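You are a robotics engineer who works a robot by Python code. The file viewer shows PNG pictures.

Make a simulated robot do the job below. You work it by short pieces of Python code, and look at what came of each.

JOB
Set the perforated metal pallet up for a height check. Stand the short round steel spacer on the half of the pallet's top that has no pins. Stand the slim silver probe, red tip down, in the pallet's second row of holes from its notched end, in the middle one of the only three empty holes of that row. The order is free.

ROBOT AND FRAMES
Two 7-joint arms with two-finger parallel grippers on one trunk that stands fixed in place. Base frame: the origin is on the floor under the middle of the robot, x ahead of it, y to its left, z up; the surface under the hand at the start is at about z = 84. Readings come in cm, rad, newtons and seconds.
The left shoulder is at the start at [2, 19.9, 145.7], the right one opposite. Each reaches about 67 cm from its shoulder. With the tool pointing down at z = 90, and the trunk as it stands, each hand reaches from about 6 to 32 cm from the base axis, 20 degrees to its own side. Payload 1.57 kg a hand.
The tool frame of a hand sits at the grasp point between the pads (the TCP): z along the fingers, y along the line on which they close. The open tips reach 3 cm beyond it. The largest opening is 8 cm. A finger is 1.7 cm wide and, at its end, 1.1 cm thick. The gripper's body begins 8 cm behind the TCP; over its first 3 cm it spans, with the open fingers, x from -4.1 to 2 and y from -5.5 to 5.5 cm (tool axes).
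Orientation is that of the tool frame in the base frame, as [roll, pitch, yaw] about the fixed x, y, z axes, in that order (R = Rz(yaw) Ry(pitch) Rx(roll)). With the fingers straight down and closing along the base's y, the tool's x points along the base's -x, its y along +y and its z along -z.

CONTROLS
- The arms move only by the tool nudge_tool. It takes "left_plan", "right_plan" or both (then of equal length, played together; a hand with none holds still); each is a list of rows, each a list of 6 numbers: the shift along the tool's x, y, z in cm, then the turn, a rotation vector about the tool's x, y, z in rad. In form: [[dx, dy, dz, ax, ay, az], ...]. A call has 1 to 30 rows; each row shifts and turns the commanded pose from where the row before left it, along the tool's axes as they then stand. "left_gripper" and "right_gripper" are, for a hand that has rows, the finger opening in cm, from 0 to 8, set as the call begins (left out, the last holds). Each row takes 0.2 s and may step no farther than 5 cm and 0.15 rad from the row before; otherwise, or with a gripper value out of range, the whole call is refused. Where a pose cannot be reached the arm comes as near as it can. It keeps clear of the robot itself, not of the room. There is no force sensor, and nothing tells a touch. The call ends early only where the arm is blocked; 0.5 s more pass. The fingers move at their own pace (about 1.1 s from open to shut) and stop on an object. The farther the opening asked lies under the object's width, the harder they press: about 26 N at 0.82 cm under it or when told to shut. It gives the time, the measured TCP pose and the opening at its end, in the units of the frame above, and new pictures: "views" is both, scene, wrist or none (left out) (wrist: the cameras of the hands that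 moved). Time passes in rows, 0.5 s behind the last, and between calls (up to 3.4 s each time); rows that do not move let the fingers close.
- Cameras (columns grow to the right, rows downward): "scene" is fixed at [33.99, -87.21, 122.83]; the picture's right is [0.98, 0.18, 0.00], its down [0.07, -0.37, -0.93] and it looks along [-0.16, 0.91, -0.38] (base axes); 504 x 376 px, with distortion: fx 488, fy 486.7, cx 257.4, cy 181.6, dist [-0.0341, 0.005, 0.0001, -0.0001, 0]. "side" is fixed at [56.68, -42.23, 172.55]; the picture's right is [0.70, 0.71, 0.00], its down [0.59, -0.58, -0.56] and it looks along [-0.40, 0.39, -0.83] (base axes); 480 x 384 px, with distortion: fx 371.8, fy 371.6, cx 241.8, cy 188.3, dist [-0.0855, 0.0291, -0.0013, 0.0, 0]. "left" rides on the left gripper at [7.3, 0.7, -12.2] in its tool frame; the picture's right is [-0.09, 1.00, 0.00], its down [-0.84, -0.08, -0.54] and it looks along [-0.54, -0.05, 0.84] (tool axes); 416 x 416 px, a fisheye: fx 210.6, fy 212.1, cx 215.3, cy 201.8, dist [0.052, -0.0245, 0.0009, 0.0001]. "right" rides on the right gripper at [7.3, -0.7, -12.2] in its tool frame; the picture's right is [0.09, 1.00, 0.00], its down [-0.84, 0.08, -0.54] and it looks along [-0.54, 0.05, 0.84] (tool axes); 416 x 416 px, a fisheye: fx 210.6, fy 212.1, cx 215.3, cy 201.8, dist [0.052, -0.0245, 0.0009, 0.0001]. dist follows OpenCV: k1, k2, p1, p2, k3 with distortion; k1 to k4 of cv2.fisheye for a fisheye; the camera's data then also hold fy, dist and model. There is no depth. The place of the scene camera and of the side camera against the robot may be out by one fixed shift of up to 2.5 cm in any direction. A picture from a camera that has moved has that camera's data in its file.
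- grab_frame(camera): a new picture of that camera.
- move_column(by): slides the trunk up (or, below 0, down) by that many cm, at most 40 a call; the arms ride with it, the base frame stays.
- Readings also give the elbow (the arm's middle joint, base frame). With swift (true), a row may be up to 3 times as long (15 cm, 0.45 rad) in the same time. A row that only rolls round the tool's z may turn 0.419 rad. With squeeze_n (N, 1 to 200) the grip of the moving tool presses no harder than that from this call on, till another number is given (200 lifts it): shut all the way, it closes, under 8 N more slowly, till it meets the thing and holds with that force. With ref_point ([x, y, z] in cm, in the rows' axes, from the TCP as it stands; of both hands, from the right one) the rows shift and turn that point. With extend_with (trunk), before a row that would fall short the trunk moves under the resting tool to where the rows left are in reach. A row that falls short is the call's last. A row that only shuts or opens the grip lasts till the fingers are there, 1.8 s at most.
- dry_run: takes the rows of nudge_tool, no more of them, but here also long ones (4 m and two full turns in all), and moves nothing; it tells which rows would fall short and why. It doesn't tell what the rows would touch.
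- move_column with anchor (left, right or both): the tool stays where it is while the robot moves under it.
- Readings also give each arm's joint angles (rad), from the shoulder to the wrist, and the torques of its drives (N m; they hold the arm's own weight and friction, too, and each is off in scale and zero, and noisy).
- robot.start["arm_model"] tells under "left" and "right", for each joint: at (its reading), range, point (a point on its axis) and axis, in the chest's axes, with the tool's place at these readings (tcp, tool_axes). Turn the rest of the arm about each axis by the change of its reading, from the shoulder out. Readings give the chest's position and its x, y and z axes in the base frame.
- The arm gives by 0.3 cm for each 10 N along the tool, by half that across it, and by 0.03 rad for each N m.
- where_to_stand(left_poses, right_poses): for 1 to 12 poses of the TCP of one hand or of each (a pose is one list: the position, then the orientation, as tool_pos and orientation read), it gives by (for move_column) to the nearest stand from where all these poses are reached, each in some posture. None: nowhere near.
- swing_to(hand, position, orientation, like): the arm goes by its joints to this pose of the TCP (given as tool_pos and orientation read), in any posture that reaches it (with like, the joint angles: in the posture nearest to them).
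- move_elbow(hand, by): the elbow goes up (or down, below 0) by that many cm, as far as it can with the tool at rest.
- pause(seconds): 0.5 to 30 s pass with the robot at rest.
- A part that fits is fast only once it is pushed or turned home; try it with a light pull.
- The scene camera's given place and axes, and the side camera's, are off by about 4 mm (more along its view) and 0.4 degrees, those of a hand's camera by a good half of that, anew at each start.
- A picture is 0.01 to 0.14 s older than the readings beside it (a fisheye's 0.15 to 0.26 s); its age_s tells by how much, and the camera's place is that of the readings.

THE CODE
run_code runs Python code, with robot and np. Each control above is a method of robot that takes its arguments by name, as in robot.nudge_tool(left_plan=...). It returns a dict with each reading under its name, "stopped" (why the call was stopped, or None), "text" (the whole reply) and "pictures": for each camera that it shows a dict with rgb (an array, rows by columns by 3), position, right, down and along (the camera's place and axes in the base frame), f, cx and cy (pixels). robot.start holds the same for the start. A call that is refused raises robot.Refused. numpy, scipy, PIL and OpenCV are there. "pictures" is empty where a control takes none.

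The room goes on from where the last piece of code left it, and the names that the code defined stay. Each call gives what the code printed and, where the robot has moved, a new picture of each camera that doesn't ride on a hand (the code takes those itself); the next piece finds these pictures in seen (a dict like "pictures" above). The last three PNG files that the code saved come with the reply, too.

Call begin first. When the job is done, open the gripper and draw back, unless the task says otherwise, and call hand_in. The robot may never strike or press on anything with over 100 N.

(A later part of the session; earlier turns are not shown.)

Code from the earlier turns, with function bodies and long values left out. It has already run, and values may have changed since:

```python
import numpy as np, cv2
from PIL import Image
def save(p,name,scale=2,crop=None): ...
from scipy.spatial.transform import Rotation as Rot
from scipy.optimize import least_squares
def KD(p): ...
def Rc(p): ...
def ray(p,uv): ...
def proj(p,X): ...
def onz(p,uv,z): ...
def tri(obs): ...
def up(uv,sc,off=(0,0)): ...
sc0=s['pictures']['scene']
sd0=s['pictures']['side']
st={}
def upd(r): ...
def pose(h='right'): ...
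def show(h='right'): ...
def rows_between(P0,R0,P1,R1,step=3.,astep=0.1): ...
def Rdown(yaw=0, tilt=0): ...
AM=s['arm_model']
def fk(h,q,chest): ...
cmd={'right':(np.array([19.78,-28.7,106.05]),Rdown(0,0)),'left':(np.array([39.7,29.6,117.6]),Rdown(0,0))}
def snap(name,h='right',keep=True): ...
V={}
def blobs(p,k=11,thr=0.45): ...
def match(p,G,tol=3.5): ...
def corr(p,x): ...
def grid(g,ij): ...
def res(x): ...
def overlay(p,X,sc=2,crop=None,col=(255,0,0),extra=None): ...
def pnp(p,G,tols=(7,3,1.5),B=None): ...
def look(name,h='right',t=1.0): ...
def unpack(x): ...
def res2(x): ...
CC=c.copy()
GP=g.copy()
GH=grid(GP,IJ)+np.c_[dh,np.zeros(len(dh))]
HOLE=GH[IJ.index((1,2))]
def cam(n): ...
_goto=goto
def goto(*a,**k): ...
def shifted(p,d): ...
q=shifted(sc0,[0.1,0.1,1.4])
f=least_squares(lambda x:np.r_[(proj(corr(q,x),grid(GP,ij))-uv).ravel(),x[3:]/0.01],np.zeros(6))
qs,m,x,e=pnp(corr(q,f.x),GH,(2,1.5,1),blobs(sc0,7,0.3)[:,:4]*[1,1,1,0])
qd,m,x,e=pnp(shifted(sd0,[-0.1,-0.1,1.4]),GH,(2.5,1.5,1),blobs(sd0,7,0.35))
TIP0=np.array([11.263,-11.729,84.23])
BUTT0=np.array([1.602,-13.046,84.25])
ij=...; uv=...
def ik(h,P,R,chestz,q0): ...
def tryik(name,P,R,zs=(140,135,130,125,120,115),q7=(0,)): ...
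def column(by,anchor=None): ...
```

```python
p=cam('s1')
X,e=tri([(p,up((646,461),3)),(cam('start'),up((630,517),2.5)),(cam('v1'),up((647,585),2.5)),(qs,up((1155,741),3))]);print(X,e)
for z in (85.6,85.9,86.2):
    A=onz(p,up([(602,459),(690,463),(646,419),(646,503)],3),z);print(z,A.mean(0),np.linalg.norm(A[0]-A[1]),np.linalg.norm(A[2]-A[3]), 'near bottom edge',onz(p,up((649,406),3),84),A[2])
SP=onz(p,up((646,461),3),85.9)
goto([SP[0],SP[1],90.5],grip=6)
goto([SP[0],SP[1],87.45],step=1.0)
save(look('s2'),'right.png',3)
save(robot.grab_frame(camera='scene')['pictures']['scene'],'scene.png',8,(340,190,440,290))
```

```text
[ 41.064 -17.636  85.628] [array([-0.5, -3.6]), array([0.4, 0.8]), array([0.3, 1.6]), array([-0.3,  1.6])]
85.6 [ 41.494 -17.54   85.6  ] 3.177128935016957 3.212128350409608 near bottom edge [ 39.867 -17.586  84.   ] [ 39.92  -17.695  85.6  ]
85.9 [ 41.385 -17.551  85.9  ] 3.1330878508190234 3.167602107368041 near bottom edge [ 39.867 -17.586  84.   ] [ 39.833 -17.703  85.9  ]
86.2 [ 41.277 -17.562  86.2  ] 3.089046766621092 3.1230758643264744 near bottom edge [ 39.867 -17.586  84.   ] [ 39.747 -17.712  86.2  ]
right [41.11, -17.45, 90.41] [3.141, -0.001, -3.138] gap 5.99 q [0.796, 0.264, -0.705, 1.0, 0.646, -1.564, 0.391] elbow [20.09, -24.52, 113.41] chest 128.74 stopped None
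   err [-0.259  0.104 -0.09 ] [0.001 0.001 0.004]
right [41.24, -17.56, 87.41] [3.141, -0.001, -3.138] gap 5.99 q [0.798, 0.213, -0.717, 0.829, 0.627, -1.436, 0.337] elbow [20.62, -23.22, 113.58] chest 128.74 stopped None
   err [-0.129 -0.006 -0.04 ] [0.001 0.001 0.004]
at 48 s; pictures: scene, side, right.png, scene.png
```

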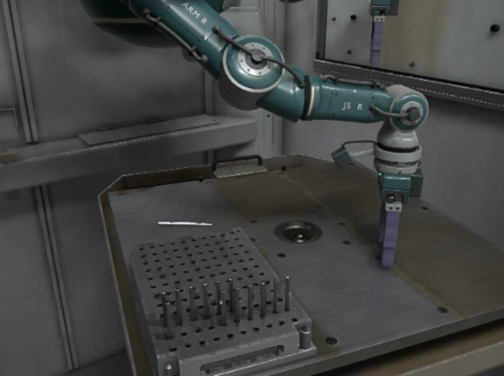

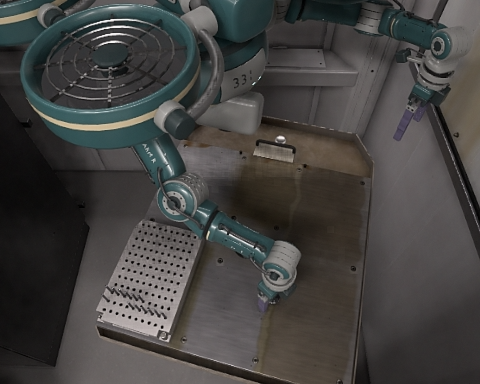

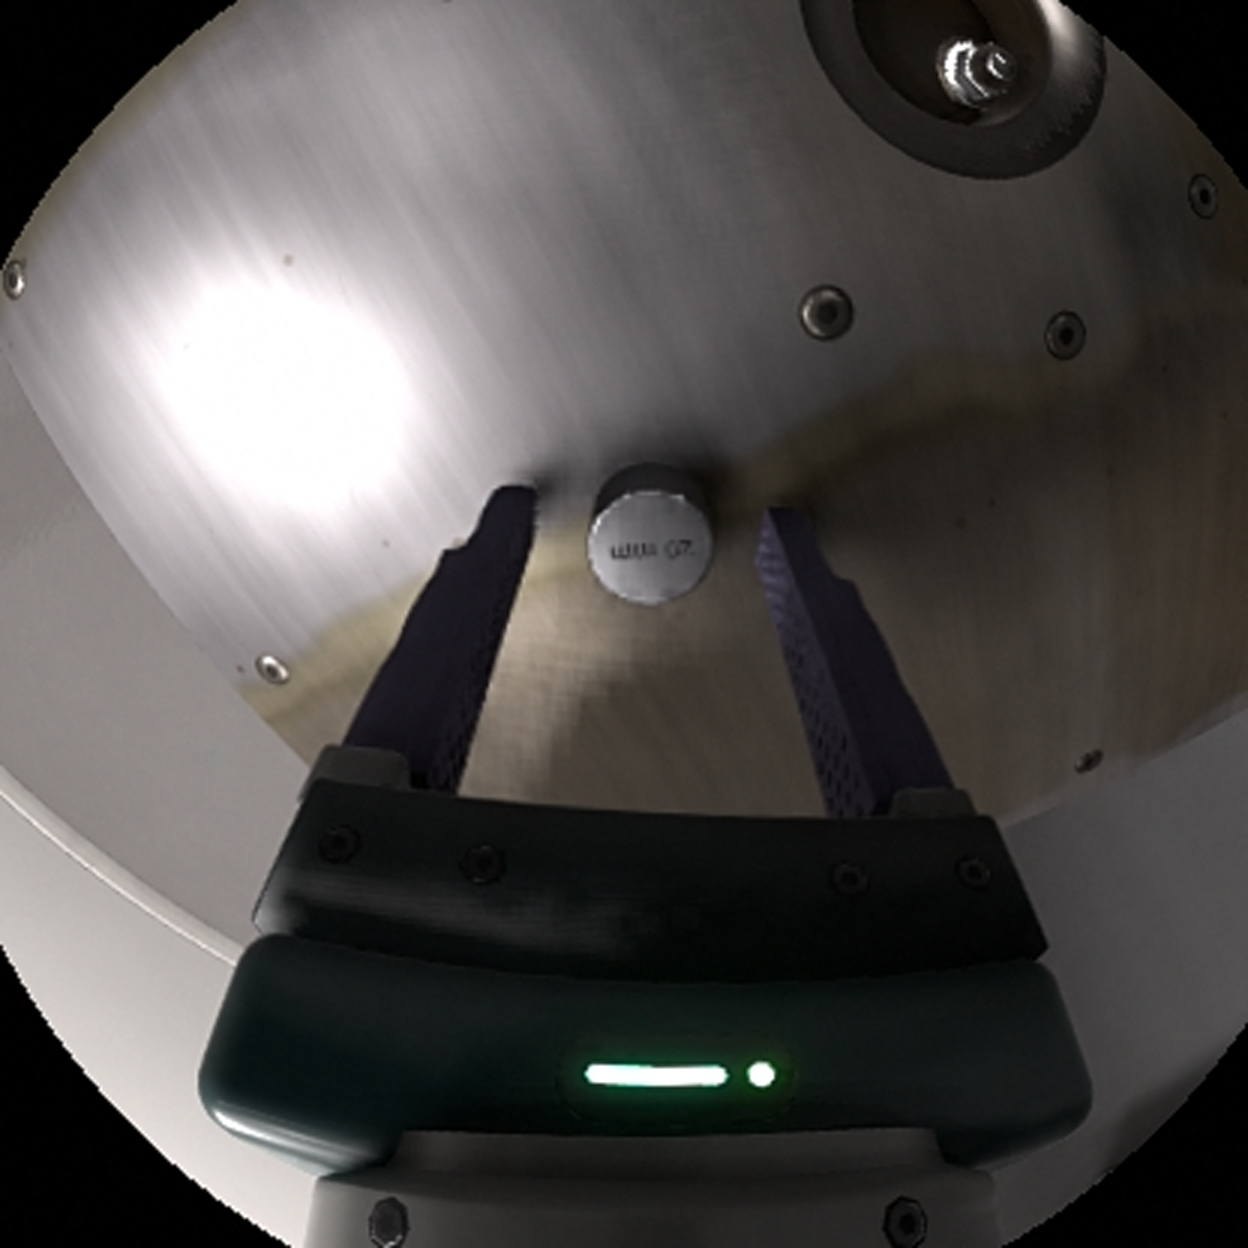

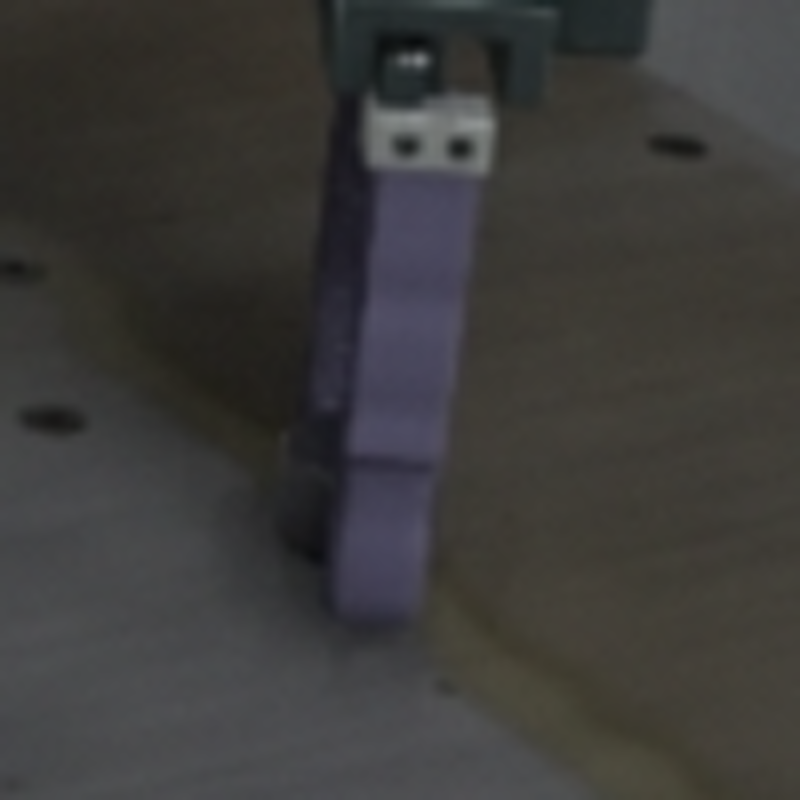

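```python
p=cam('s2');X=onz(p,up((650,546),3),86.0);print(X,pose()[0],tri([(p,up((650,546),3)),(cam('s1'),up((646,461),3))]))
def grip(w,h='right',n=1,**kw):
    r=upd(robot.nudge_tool(**{h+'_plan':[[0]*6]*n,h+'_gripper':w},**kw));show(h)
    if r['stopped']: raise RuntimeError(r['text'])
assert np.linalg.norm((X-pose()[0])[:2])<0.4
grip(0)
upd(robot.pause(seconds=0.5));show();zgrab=pose()[0][2]
goto(cmd['right'][0]+[0,0,3],step=1.0)
goto(cmd['right'][0]+[0,0,6],step=2.0)
save(look('s3'),'right.png',2)
```

```text
[ 41.171 -17.569  86.   ] [ 41.23 -17.57  87.4 ] (array([ 41.698, -17.517,  84.983]), [array([-0.,  0.]), array([ 0., -0.])])
right [41.23, -17.57, 87.4] [3.141, -0.001, -3.138] gap 3.07 q [0.798, 0.213, -0.716, 0.829, 0.627, -1.435, 0.337] elbow [20.62, -23.22, 113.58] chest 128.74 stopped None
right [41.23, -17.57, 87.4] [3.141, -0.001, -3.138] gap 3.07 q [0.798, 0.213, -0.716, 0.829, 0.627, -1.435, 0.337] elbow [20.62, -23.22, 113.58] chest 128.74 stopped None
right [41.26, -17.39, 90.43] [3.141, -0.001, -3.138] gap 3.07 q [0.798, 0.258, -0.698, 0.991, 0.641, -1.566, 0.386] elbow [20.17, -24.23, 113.8] chest 128.74 stopped None
   err [-0.109  0.164 -0.02 ] [0.001 0.001 0.004]
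right [41.3, -17.48, 96.56] [3.141, -0.001, -3.138] gap 3.07 q [0.85, 0.309, -0.654, 1.194, 0.682, -1.782, 0.45] elbow [21.04, -25.66, 114.78] chest 128.74 stopped None
   err [-0.069  0.074  0.11 ] [0.001 0.001 0.004]
at 53 s; pictures: scene, side, right.png
```

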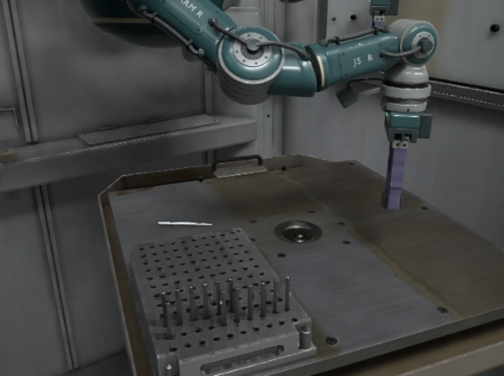

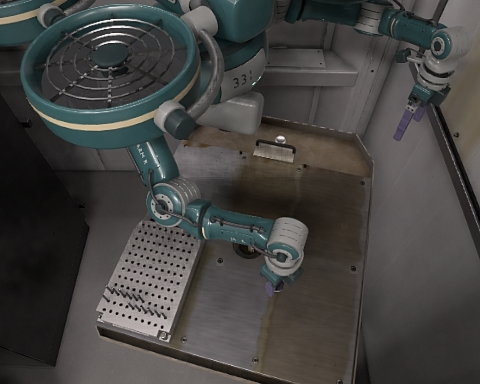

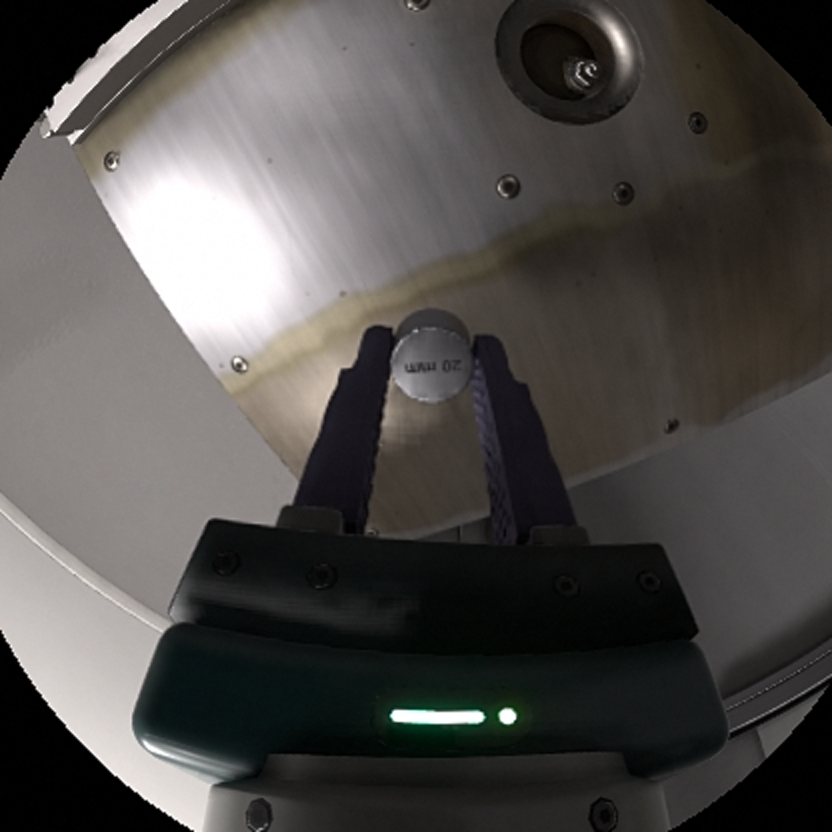

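```python
PL=grid(GP,(8.5,4.5))[0];print(PL)
goto([30,-23,96],step=2.5)
column(7,'right')
goto([PL[0],PL[1],96],step=2.5)
goto([PL[0],PL[1],92.2],step=1.0)
p=look('s4');q,m,x,e=pnp(corr(p,CC),GH,(3,1.5,1));print(len(m),x,e,q['position']-corr(p,CC)['position'])
save(p,'right.png',2)
save(robot.grab_frame(camera='scene')['pictures']['scene'],'scene.png',8,(140,200,240,300))
```

```text
[ 13.797 -29.395  88.058]
right [29.91, -23.24, 95.78] [3.141, -0.001, -3.138] gap 3.07 q [0.468, 0.794, -0.627, 1.932, 0.927, -1.785, 0.707] elbow [11.82, -35.98, 113.79] chest 128.75 stopped None
   err [-0.09 -0.24 -0.22] [0.001 0.001 0.004]
left [39.77, 29.59, 117.53] [-3.141, -0.001, -3.14] gap 8.0 q [1.299, 0.834, -0.995, 1.363, 1.304, -1.89, 0.433] elbow [19.42, 36.1, 132.54] chest 135.76 stopped None
right [29.84, -23.21, 95.85] [3.141, -0.001, -3.138] gap 3.07 q [0.389, 0.733, -0.719, 1.726, 0.798, -1.557, 0.625] elbow [10.91, -34.73, 119.12] chest 135.76 stopped None
right [13.76, -29.51, 95.88] [3.141, 0.001, -3.138] gap 3.07 q [-0.367, 1.408, -0.583, 2.271, 0.733, -1.023, 0.963] elbow [2.25, -43.34, 129.98] chest 135.75 stopped None
   err [-0.037 -0.115 -0.12 ] [ 0.001 -0.001  0.004]
right [13.71, -29.51, 92.01] [3.141, -0.001, -3.138] gap 3.07 q [-0.33, 1.236, -0.634, 2.105, 0.668, -1.023, 0.86] elbow [1.24, -42.0, 126.14] chest 135.76 stopped None
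   err [-0.087 -0.115 -0.19 ] [0.001 0.001 0.004]
73 [-0.009  0.017 -0.009  0.001 -0.002 -0.001] 0.10512061012625364 [ 0.01  -0.008  0.017]
at 60 s; pictures: scene, side, right.png, scene.png
```

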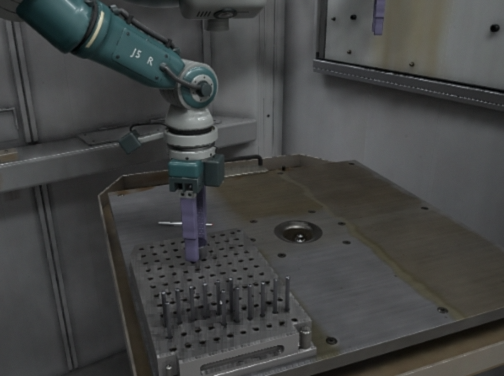

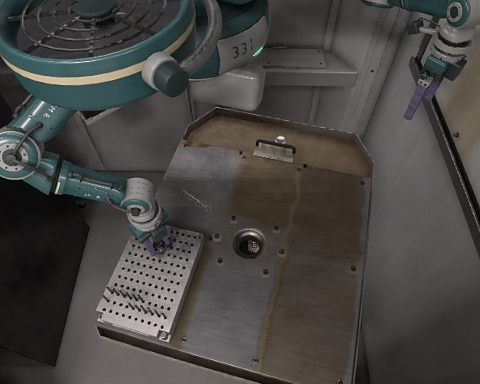

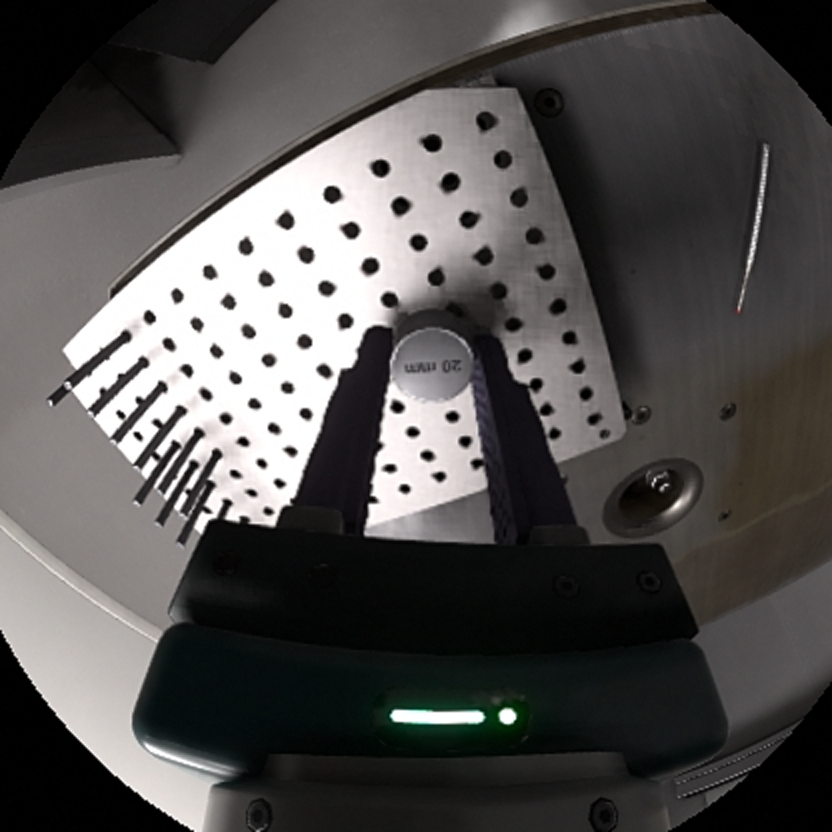

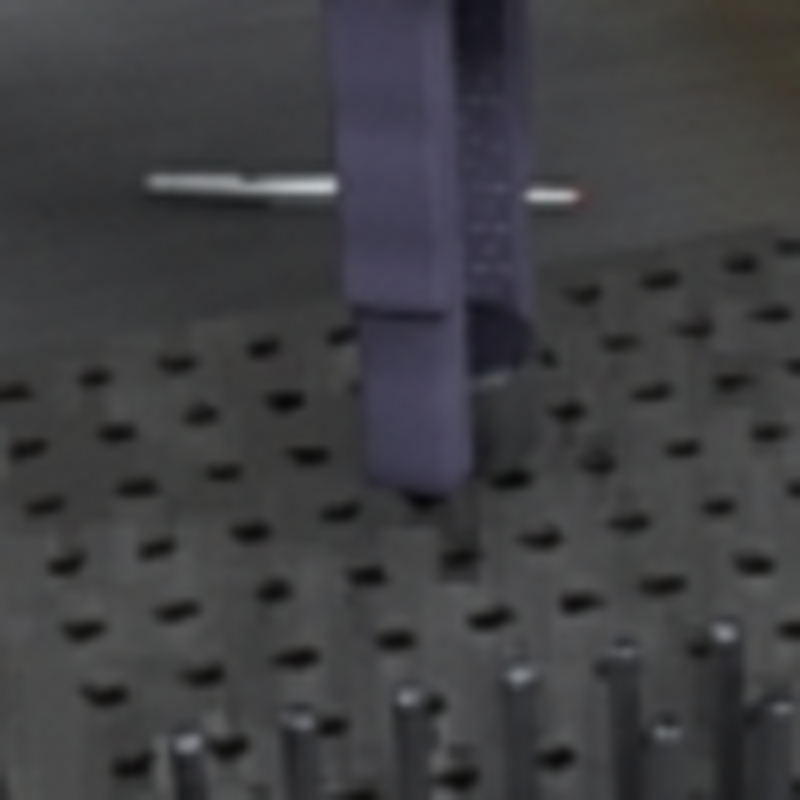

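```python
print('cam z diff',V['s4']['position'][2]-V['s2']['position'][2], st['right_joint torques'])
dz=V['s4']['position'][2]-V['s2']['position'][2]-(PL[2]-84.0)
goto(cmd['right'][0]-[0,0,dz+0.03],step=0.2)
p=look('s5',t=0.5);print(p['position']-V['s4']['position'],st['right_joint torques'])
grip(5.5)
p=look('s6',t=0.5);print(p['position']-V['s5']['position'],st['right_joint torques'])
goto(cmd['right'][0]+[0,0,7],step=1.5)
p=look('s7',t=0.5)
save(np.hstack([V['s6']['rgb'],p['rgb']]),'right.png',2)
save(robot.grab_frame(camera='scene')['pictures']['scene'],'scene.png',4,(100,190,330,376))
```

```text
cam z diff 4.640000000000001 [0.98, 7.13, 2.73, 2.56, 0.04, -0.02, -0.02]
right [13.58, -29.51, 91.4] [3.141, -0.001, -3.138] gap 3.07 q [-0.326, 1.216, -0.641, 2.084, 0.66, -1.018, 0.85] elbow [0.93, -42.18, 125.67] chest 135.76 stopped None
   err [-0.217 -0.115 -0.188] [0.001 0.001 0.004]
[-0.07  0.13 -0.56] [0.92, 7.0, 2.71, 2.61, 0.03, -0.01, -0.02]
right [13.59, -29.5, 91.4] [3.141, -0.001, -3.138] gap 5.47 q [-0.326, 1.216, -0.641, 2.084, 0.658, -1.018, 0.85] elbow [0.93, -42.18, 125.67] chest 135.76 stopped None
[0. 0. 0.] [0.85, 6.98, 2.56, 2.43, 0.04, -0.01, -0.02]
right [13.65, -29.43, 98.42] [3.141, -0.001, -3.138] gap 5.47 q [-0.38, 1.538, -0.557, 2.372, 0.778, -1.002, 1.045] elbow [3.22, -43.75, 132.68] chest 135.75 stopped None
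   err [-0.147 -0.035 -0.168] [0.001 0.001 0.004]
at 65 s; pictures: scene, side, right.png, scene.png
```

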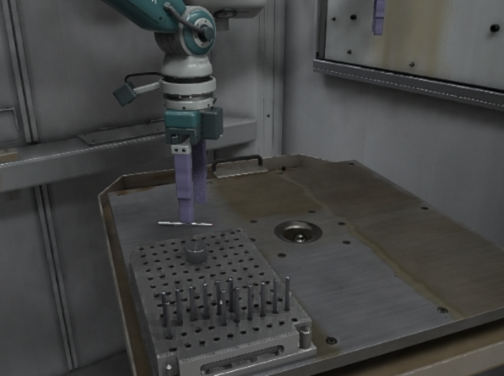

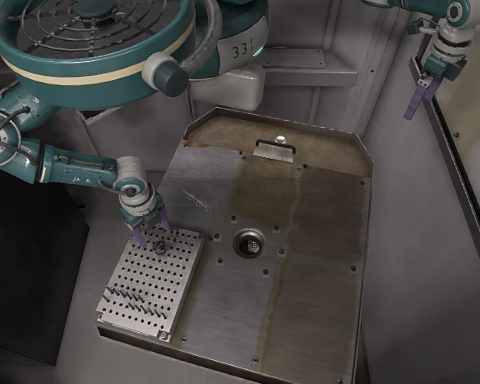

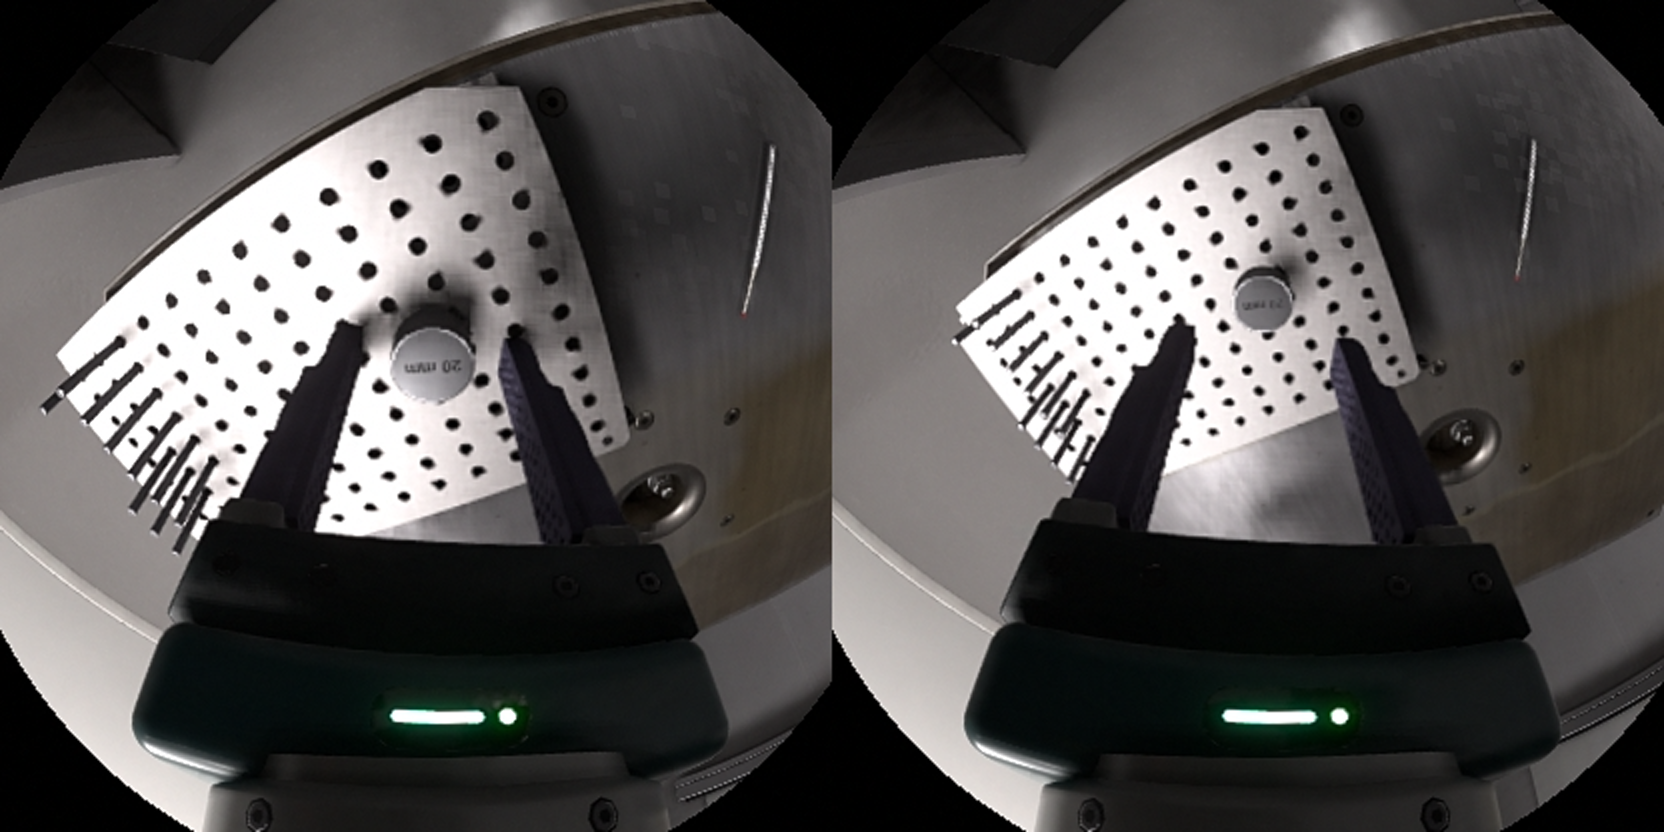

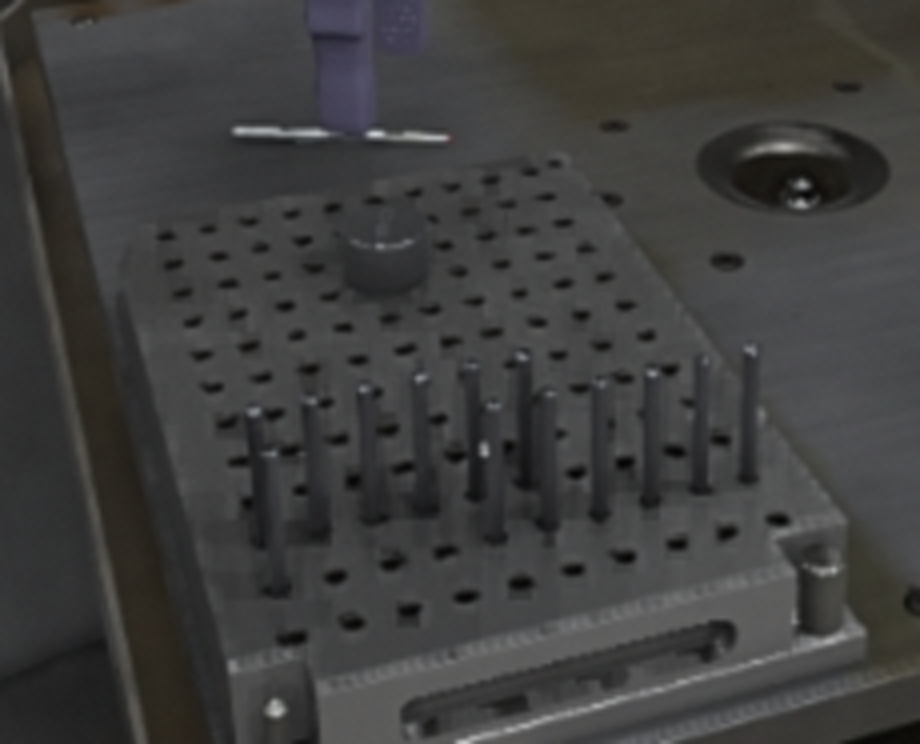

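```python
goto([9,-21,96],Rdown(60,0),grip=3.0,astep=0.12)
look('p2')
goto([8,-16,94],Rdown(125,0),astep=0.12)
look('p3')
goto([4,-13,93],Rdown(187.8,-20),astep=0.12)
look('p4')
save(np.hstack([V[n]['rgb'] for n in('p2','p3','p4')]),'right.png',1.5)
```

```text
right [9.06, -21.21, 95.76] [-3.139, 0.002, -2.089] gap 2.96 q [-0.265, 1.122, -0.881, 2.466, 0.365, -1.374, 0.145] elbow [0.19, -40.59, 123.77] chest 135.76 stopped None
   err [ 0.06 -0.21 -0.24] [ 0.    -0.003  0.005]
right [7.96, -16.17, 93.84] [-3.138, -0.006, -0.956] gap 2.96 q [-0.005, 0.913, -1.262, 2.382, 0.232, -1.497, -0.826] elbow [2.82, -37.04, 118.91] chest 135.76 stopped None
   err [-0.04 -0.17 -0.16] [-0.003 -0.006  0.004]
right [4.04, -13.25, 92.88] [-3.138, -0.354, 0.138] gap 2.96 q [0.002, 0.813, -1.819, 2.262, -0.532, -1.487, -1.485] elbow [1.34, -35.61, 117.46] chest 135.76 stopped None
   err [ 0.04 -0.25 -0.12] [ 0.004 -0.004  0.003]
at 76 s; pictures: scene, side, right.png
```

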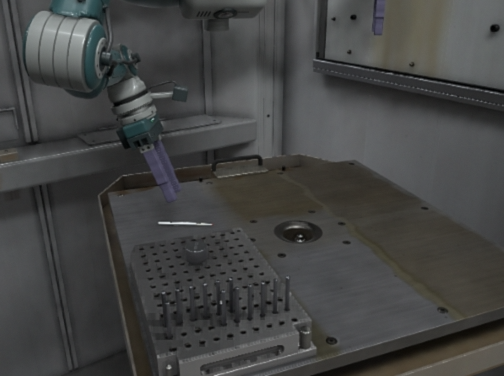

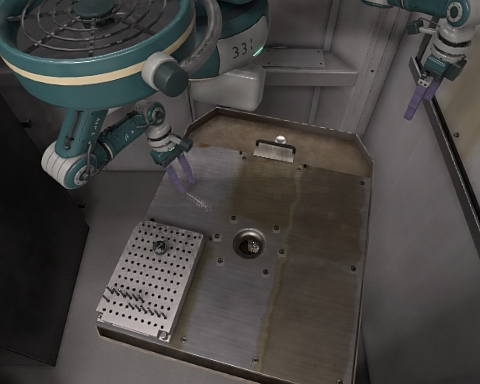

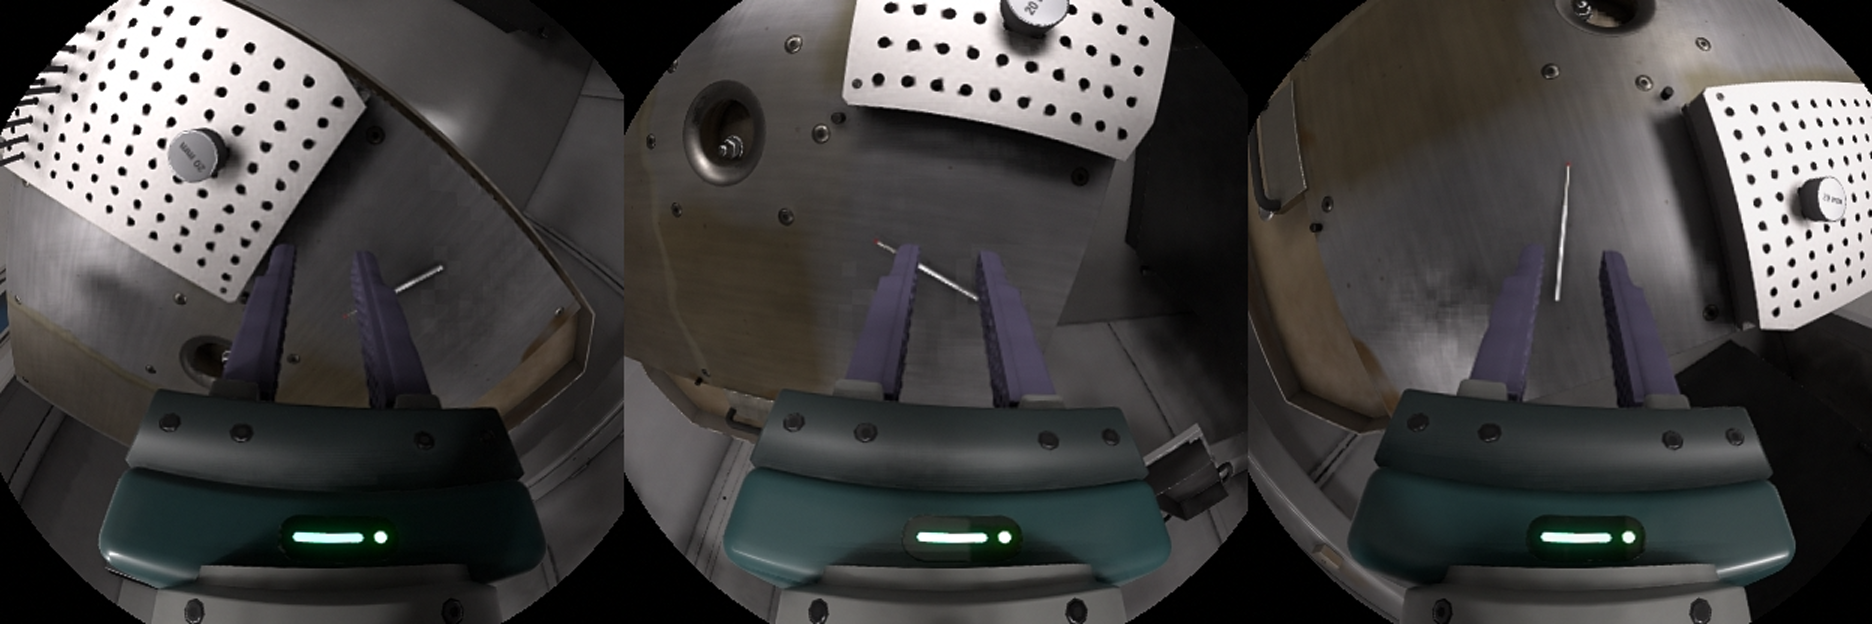

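```python
def red(p,uv0,rad=5,thr=8):
    im=p['rgb'].astype(float);d=im[...,0]-(im[...,1]+im[...,2])/2
    x0,y0=np.round(uv0).astype(int);w=d[y0-rad:y0+rad+1,x0-rad:x0+rad+1];w=w-np.median(w)
    mx=w.max();w=np.clip(w-0.4*mx,0,None);yy,xx=np.mgrid[y0-rad:y0+rad+1,x0-rad:x0+rad+1]
    return np.array([(w*xx).sum(),(w*yy).sum()])/w.sum(),mx
CP={}
obs=[]
for n in ('p1','p2','p3','p4','s4','s6','s7','c0','c3','c2'):
    q,m,x,e=pnp(cam(n),GH,(3,1.5,1));CP[n]=q
    u0=proj(q,TIP0)
    if not(8<u0[0]<408 and 8<u0[1]<408): continue
    u,mx=red(q,u0);print(n,len(m),round(e,2),q['position']-cam(n)['position'],u-u0,mx)
    if mx>15: obs.append((q,u))
TIP1,e=tri(obs);print(TIP1,e)
# camera mount in the tool frame
ns=[n for n in V if n not in('s6','c0b','c5b','v7b')]
mp=np.array([V[n]['R'].T@(cam(n)['position']-V[n]['P']) for n in ns]);MP=mp.mean(0);print(MP,mp.std(0))
MR=Rot.from_matrix([Rc(cam(n))@V[n]['R'] for n in ns]).mean().as_matrix()
def toolfrom(q):
    R=Rc(q).T@MR;return q['position']-R@MP,R
toolcam=dict(V['p4']);toolcam['position']=MP;toolcam['right'],toolcam['down'],toolcam['along']=MR
FP=[[x,y,z] for x in(-.85,.85) for y in(-1.48,1.48) for z in(3,0)]
im=overlay(toolcam,FP,10,(170,140,270,220))
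Image.fromarray(im).save('a.png')
Image.fromarray(overlay(CP['p4'],[TIP1,BUTT0],8,(170,90,270,220))).save('b.png')
print(toolfrom(CP['p4'])[0],toolfrom(cam('p4'))[0],cmd['right'][0])
```

```text
p1 78 0.09 [ 0.176 -0.058  0.079] [-1.313  0.882] 38.0
p2 90 0.13 [ 0.11  -0.032  0.035] [-1.269 -0.149] 24.5
p3 34 0.16 [-0.126 -0.1   -0.05 ] [-0.67 -1.41] 36.0
p4 52 0.08 [ 0.053 -0.23  -0.045] [ 1.24  -1.034] 36.0
s4 73 0.11 [ 0.01  -0.008  0.017] [-0.327  0.908] 33.5
s6 71 0.17 [ 0.04  -0.124  0.026] [-0.147  0.93 ] 30.0
s7 77 0.11 [ 0.002 -0.077 -0.029] [-0.213  0.821] 27.5
c3 99 0.13 [-0.018  0.042  0.01 ] [-1.11  -1.623] 1.5
c2 96 0.09 [ 0.06  -0.102  0.004] [-0.143  0.152] 8.0
[ 11.375 -11.848  84.344] [array([0.1, 0.1]), array([0.2, 0.3]), array([0.3, 0.4]), array([0.1, 0.1]), array([-0.1,  0.2]), array([-0.3,  0.2]), array([-0.3,  0. ])]
[  7.191  -0.769 -12.348] [0.082 0.086 0.051]
[  4.204 -13.518  92.835] [  4.122 -13.289  92.885] [  4. -13.  93.]
at 76 s; pictures: a.png, b.png
```

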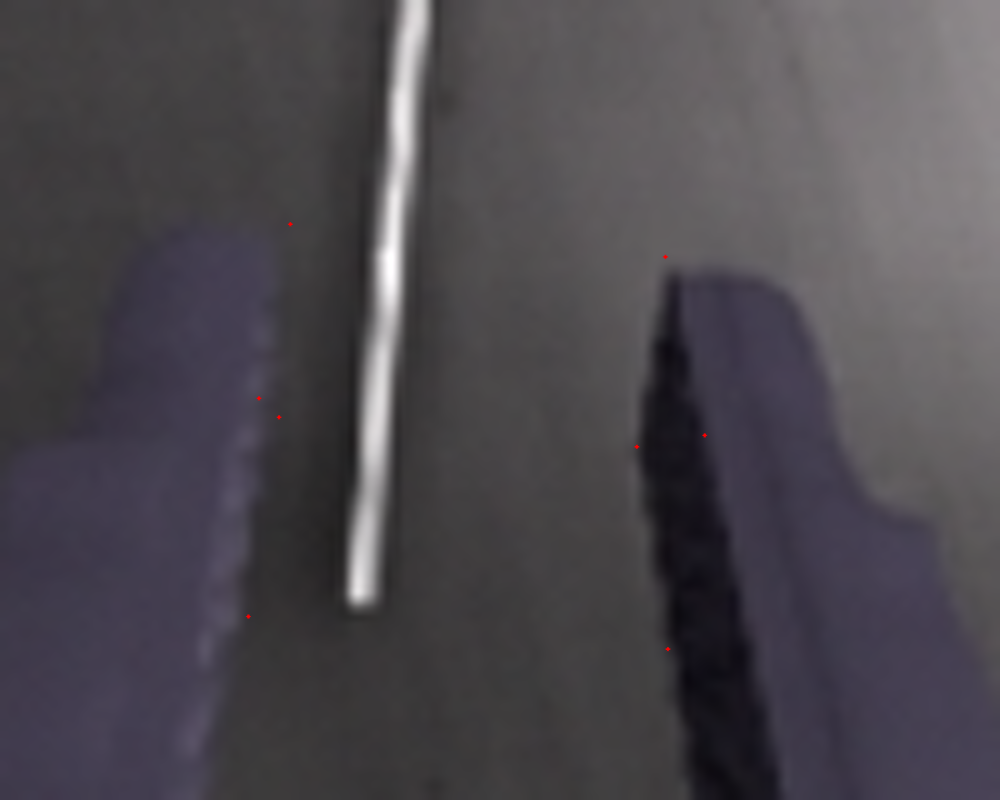

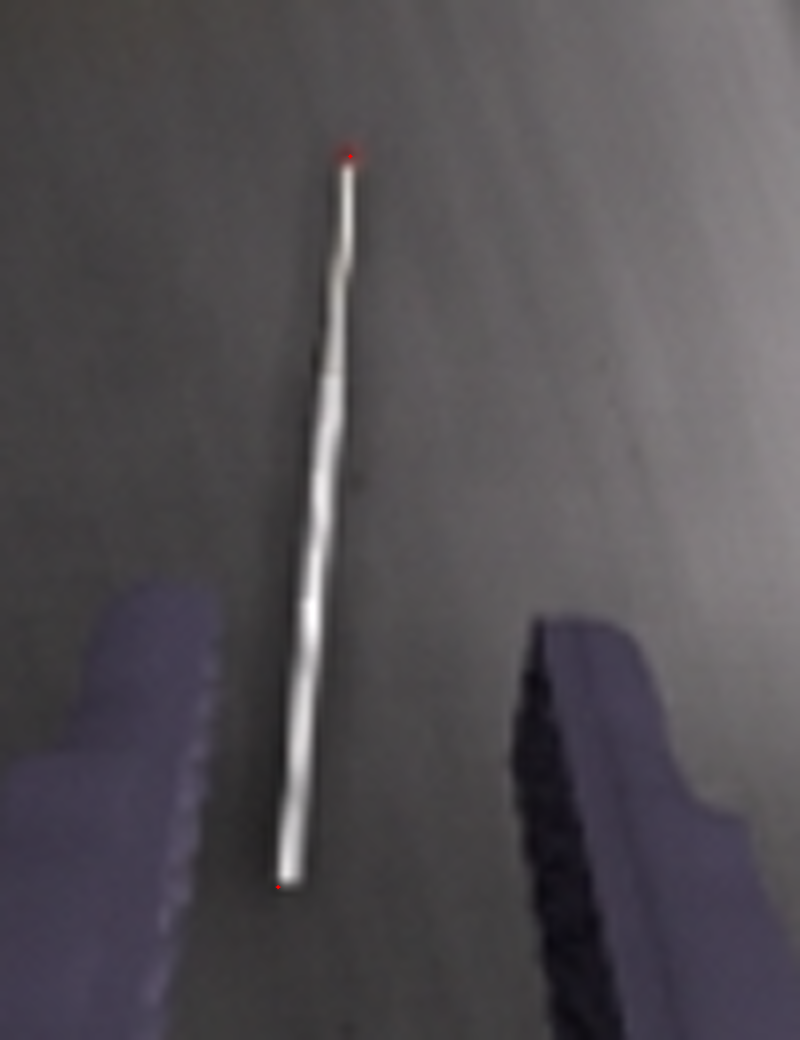

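```python
BUTT1=onz(CP['p4'],up((362,601),10,(170,140)),84.35);print(BUTT1,onz(CP['p1'],up((322,112),10,(195,85)),84.35))
ax=TIP1-BUTT1;ax[2]=0;LEN=np.linalg.norm(ax);ax/=LEN;yawp=np.degrees(np.arctan2(ax[1],ax[0]));print(LEN,yawp)
Rg=Rdown(180+yawp,-20)
CORN=np.array([-0.85,0,3.0])
def gpos(zc): 
    c=BUTT1+ax*1.0;c[2]=zc;return c-Rg@CORN
off=toolfrom(cam('p4'))[0]-cmd['right'][0]
print(gpos(84.05),off)
goto(gpos(85.3)-np.array([0.1,-0.35,-0.1]),Rg,grip=2.0,step=1.5)
def locate(n,G=None):
    q,m,x,e=pnp(cam(n),GH if G is None else G,(3,1.5,1));CP[n]=q;P,R=toolfrom(q)
    print(n,'holes',len(m),round(e,2),'tool pnp',P,'cam',toolfrom(cam(n))[0],'read',V[n]['P'],'cmd',V[n]['cmd'][0],'rot err',Rot.from_matrix(R@V[n]['cmd'][1].T).as_rotvec())
    return P,R
look('g1');P,R=locate('g1')
print('butt in tool',R.T@(BUTT1-P),'tip',R.T@(TIP1-P),'corner',P+R@CORN)
Image.fromarray(overlay(CP['g1'],[TIP1,BUTT1],7,(160,60,280,220))).save('b.png')
save(robot.grab_frame(camera='scene')['pictures']['scene'],'scene.png',12,(140,180,220,240))
```

```text
[  1.739 -13.184  84.35 ] [  1.674 -13.175  84.35 ]
9.728671837751454 7.893741505002362
[  2.504 -13.078  87.16 ] [ 0.122 -0.289 -0.115]
right [2.4, -12.86, 88.44] [-3.138, -0.351, 0.137] gap 2.01 q [-0.037, 0.73, -1.817, 2.016, -0.564, -1.361, -1.384] elbow [0.39, -34.05, 116.28] chest 135.76 stopped None
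   err [-0.004 -0.132 -0.07 ] [ 0.004 -0.001  0.   ]
g1 holes 25 0.12 tool pnp [  2.663 -13.173  88.426] cam [  2.694 -12.923  88.465] read [  2.43 -12.88  88.43] cmd [  2.404 -12.728  88.51 ] rot err [ 0.003 -0.004 -0.   ]
butt in tool [-2.271 -0.106  3.507] tip [ 6.855 -0.111  6.879] corner [  2.901 -13.133  85.317]
at 78 s; pictures: scene, side, b.png, scene.png
```

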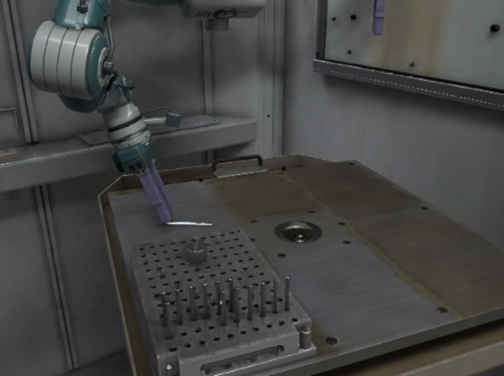

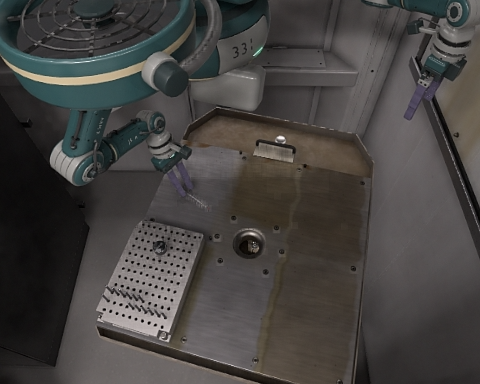

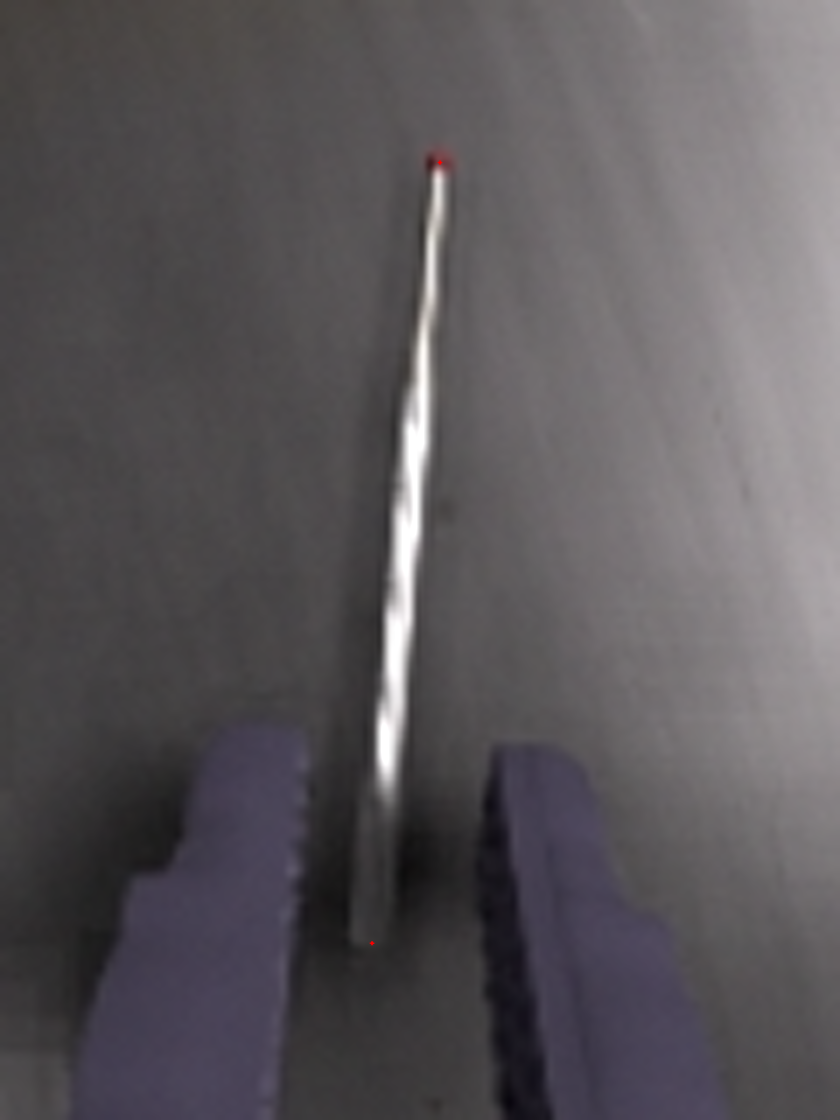

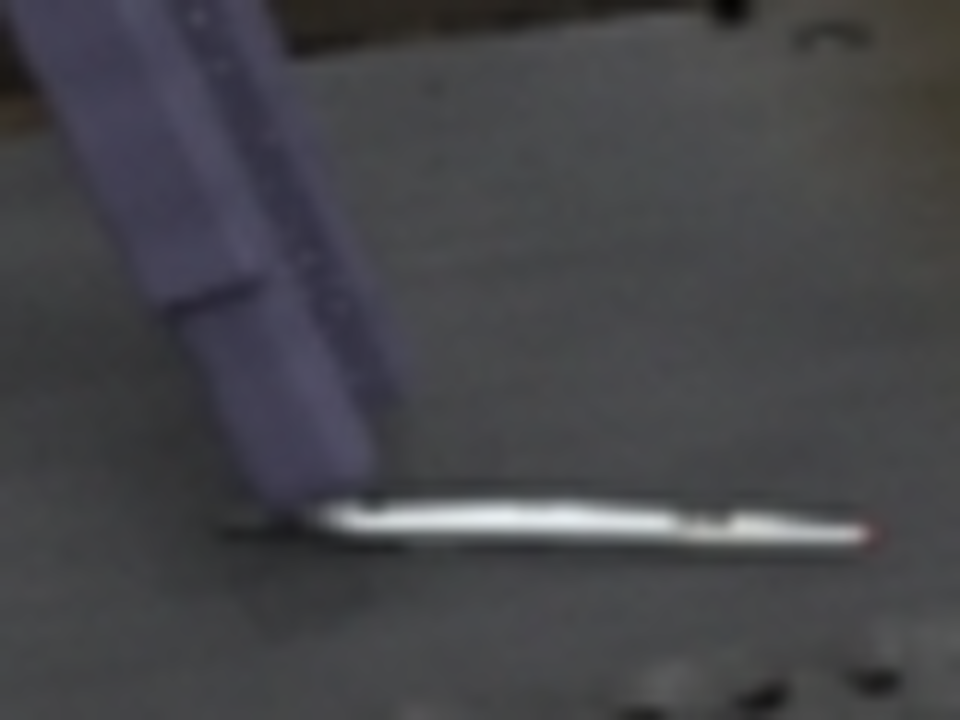

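```python
goto(cmd['right'][0]+Rg@np.array([0,-0.09,0])-ax*0.3+[0,0,-0.8],grip=1.5,step=0.4,quiet=True)
for i in range(6):
    if i: goto(cmd['right'][0]+[0,0,-0.12],quiet=True)
    look('g2_%d'%i,t=0.5);q,m,x,e=pnp(cam('g2_%d'%i),GH,(3,1.5,1));P,R=toolfrom(q)
    u,_=red(q,proj(q,TIP1))
    print(i,'cmd z',round(cmd['right'][0][2],2),'corner',P+R@CORN,len(m),'read',st['right_tool_pos'],'camz',V['g2_%d'%i]['position'][2],'tip px',u,st['right_joint torques'])
Image.fromarray(overlay(q,[TIP1,BUTT1],7,(160,60,280,220))).save('b.png')
save(robot.grab_frame(camera='scene')['pictures']['scene'],'scene.png',12,(140,180,220,240))
```

```text
0 cmd z 87.71 corner [  2.542 -13.103  84.343] 20 read [2.14, -12.84, 87.53] camz 101.35 tip px [224.569  75.524] [-1.12, 2.73, -0.62, 3.54, -0.3, -0.06, -0.02]
1 cmd z 87.59 corner [  3.527 -14.24   80.87 ] 4 read [1.98, -12.85, 87.58] camz 101.28 tip px [212.673  64.938] [-1.13, 2.31, -0.62, 3.58, -0.3, -0.06, -0.04]
2 cmd z 87.47 corner [  2.437 -13.118  84.187] 17 read [1.92, -12.91, 87.28] camz 101.11 tip px [224.795  73.363] [-1.2, 2.36, -0.64, 3.52, -0.29, -0.06, -0.04]
3 cmd z 87.35 corner [  2.44  -13.098  84.132] 20 read [1.98, -12.79, 87.17] camz 100.99 tip px [224.885  73.057] [-1.19, 2.31, -0.67, 3.54, -0.3, -0.06, -0.02]
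4 cmd z 87.23 corner [  2.426 -13.124  84.002] 19 read [1.98, -12.86, 87.14] camz 101.05 tip px [224.878  72.53 ] [-1.11, 2.11, -0.68, 3.46, -0.29, -0.02, -0.02]
5 cmd z 87.11 corner [  2.415 -13.111  84.067] 19 read [1.98, -12.86, 87.14] camz 101.05 tip px [224.921  72.608] [-1.25, 2.22, -0.64, 2.9, -0.07, 0.03, 0.0]
at 84 s; pictures: scene, side, b.png, scene.png
```

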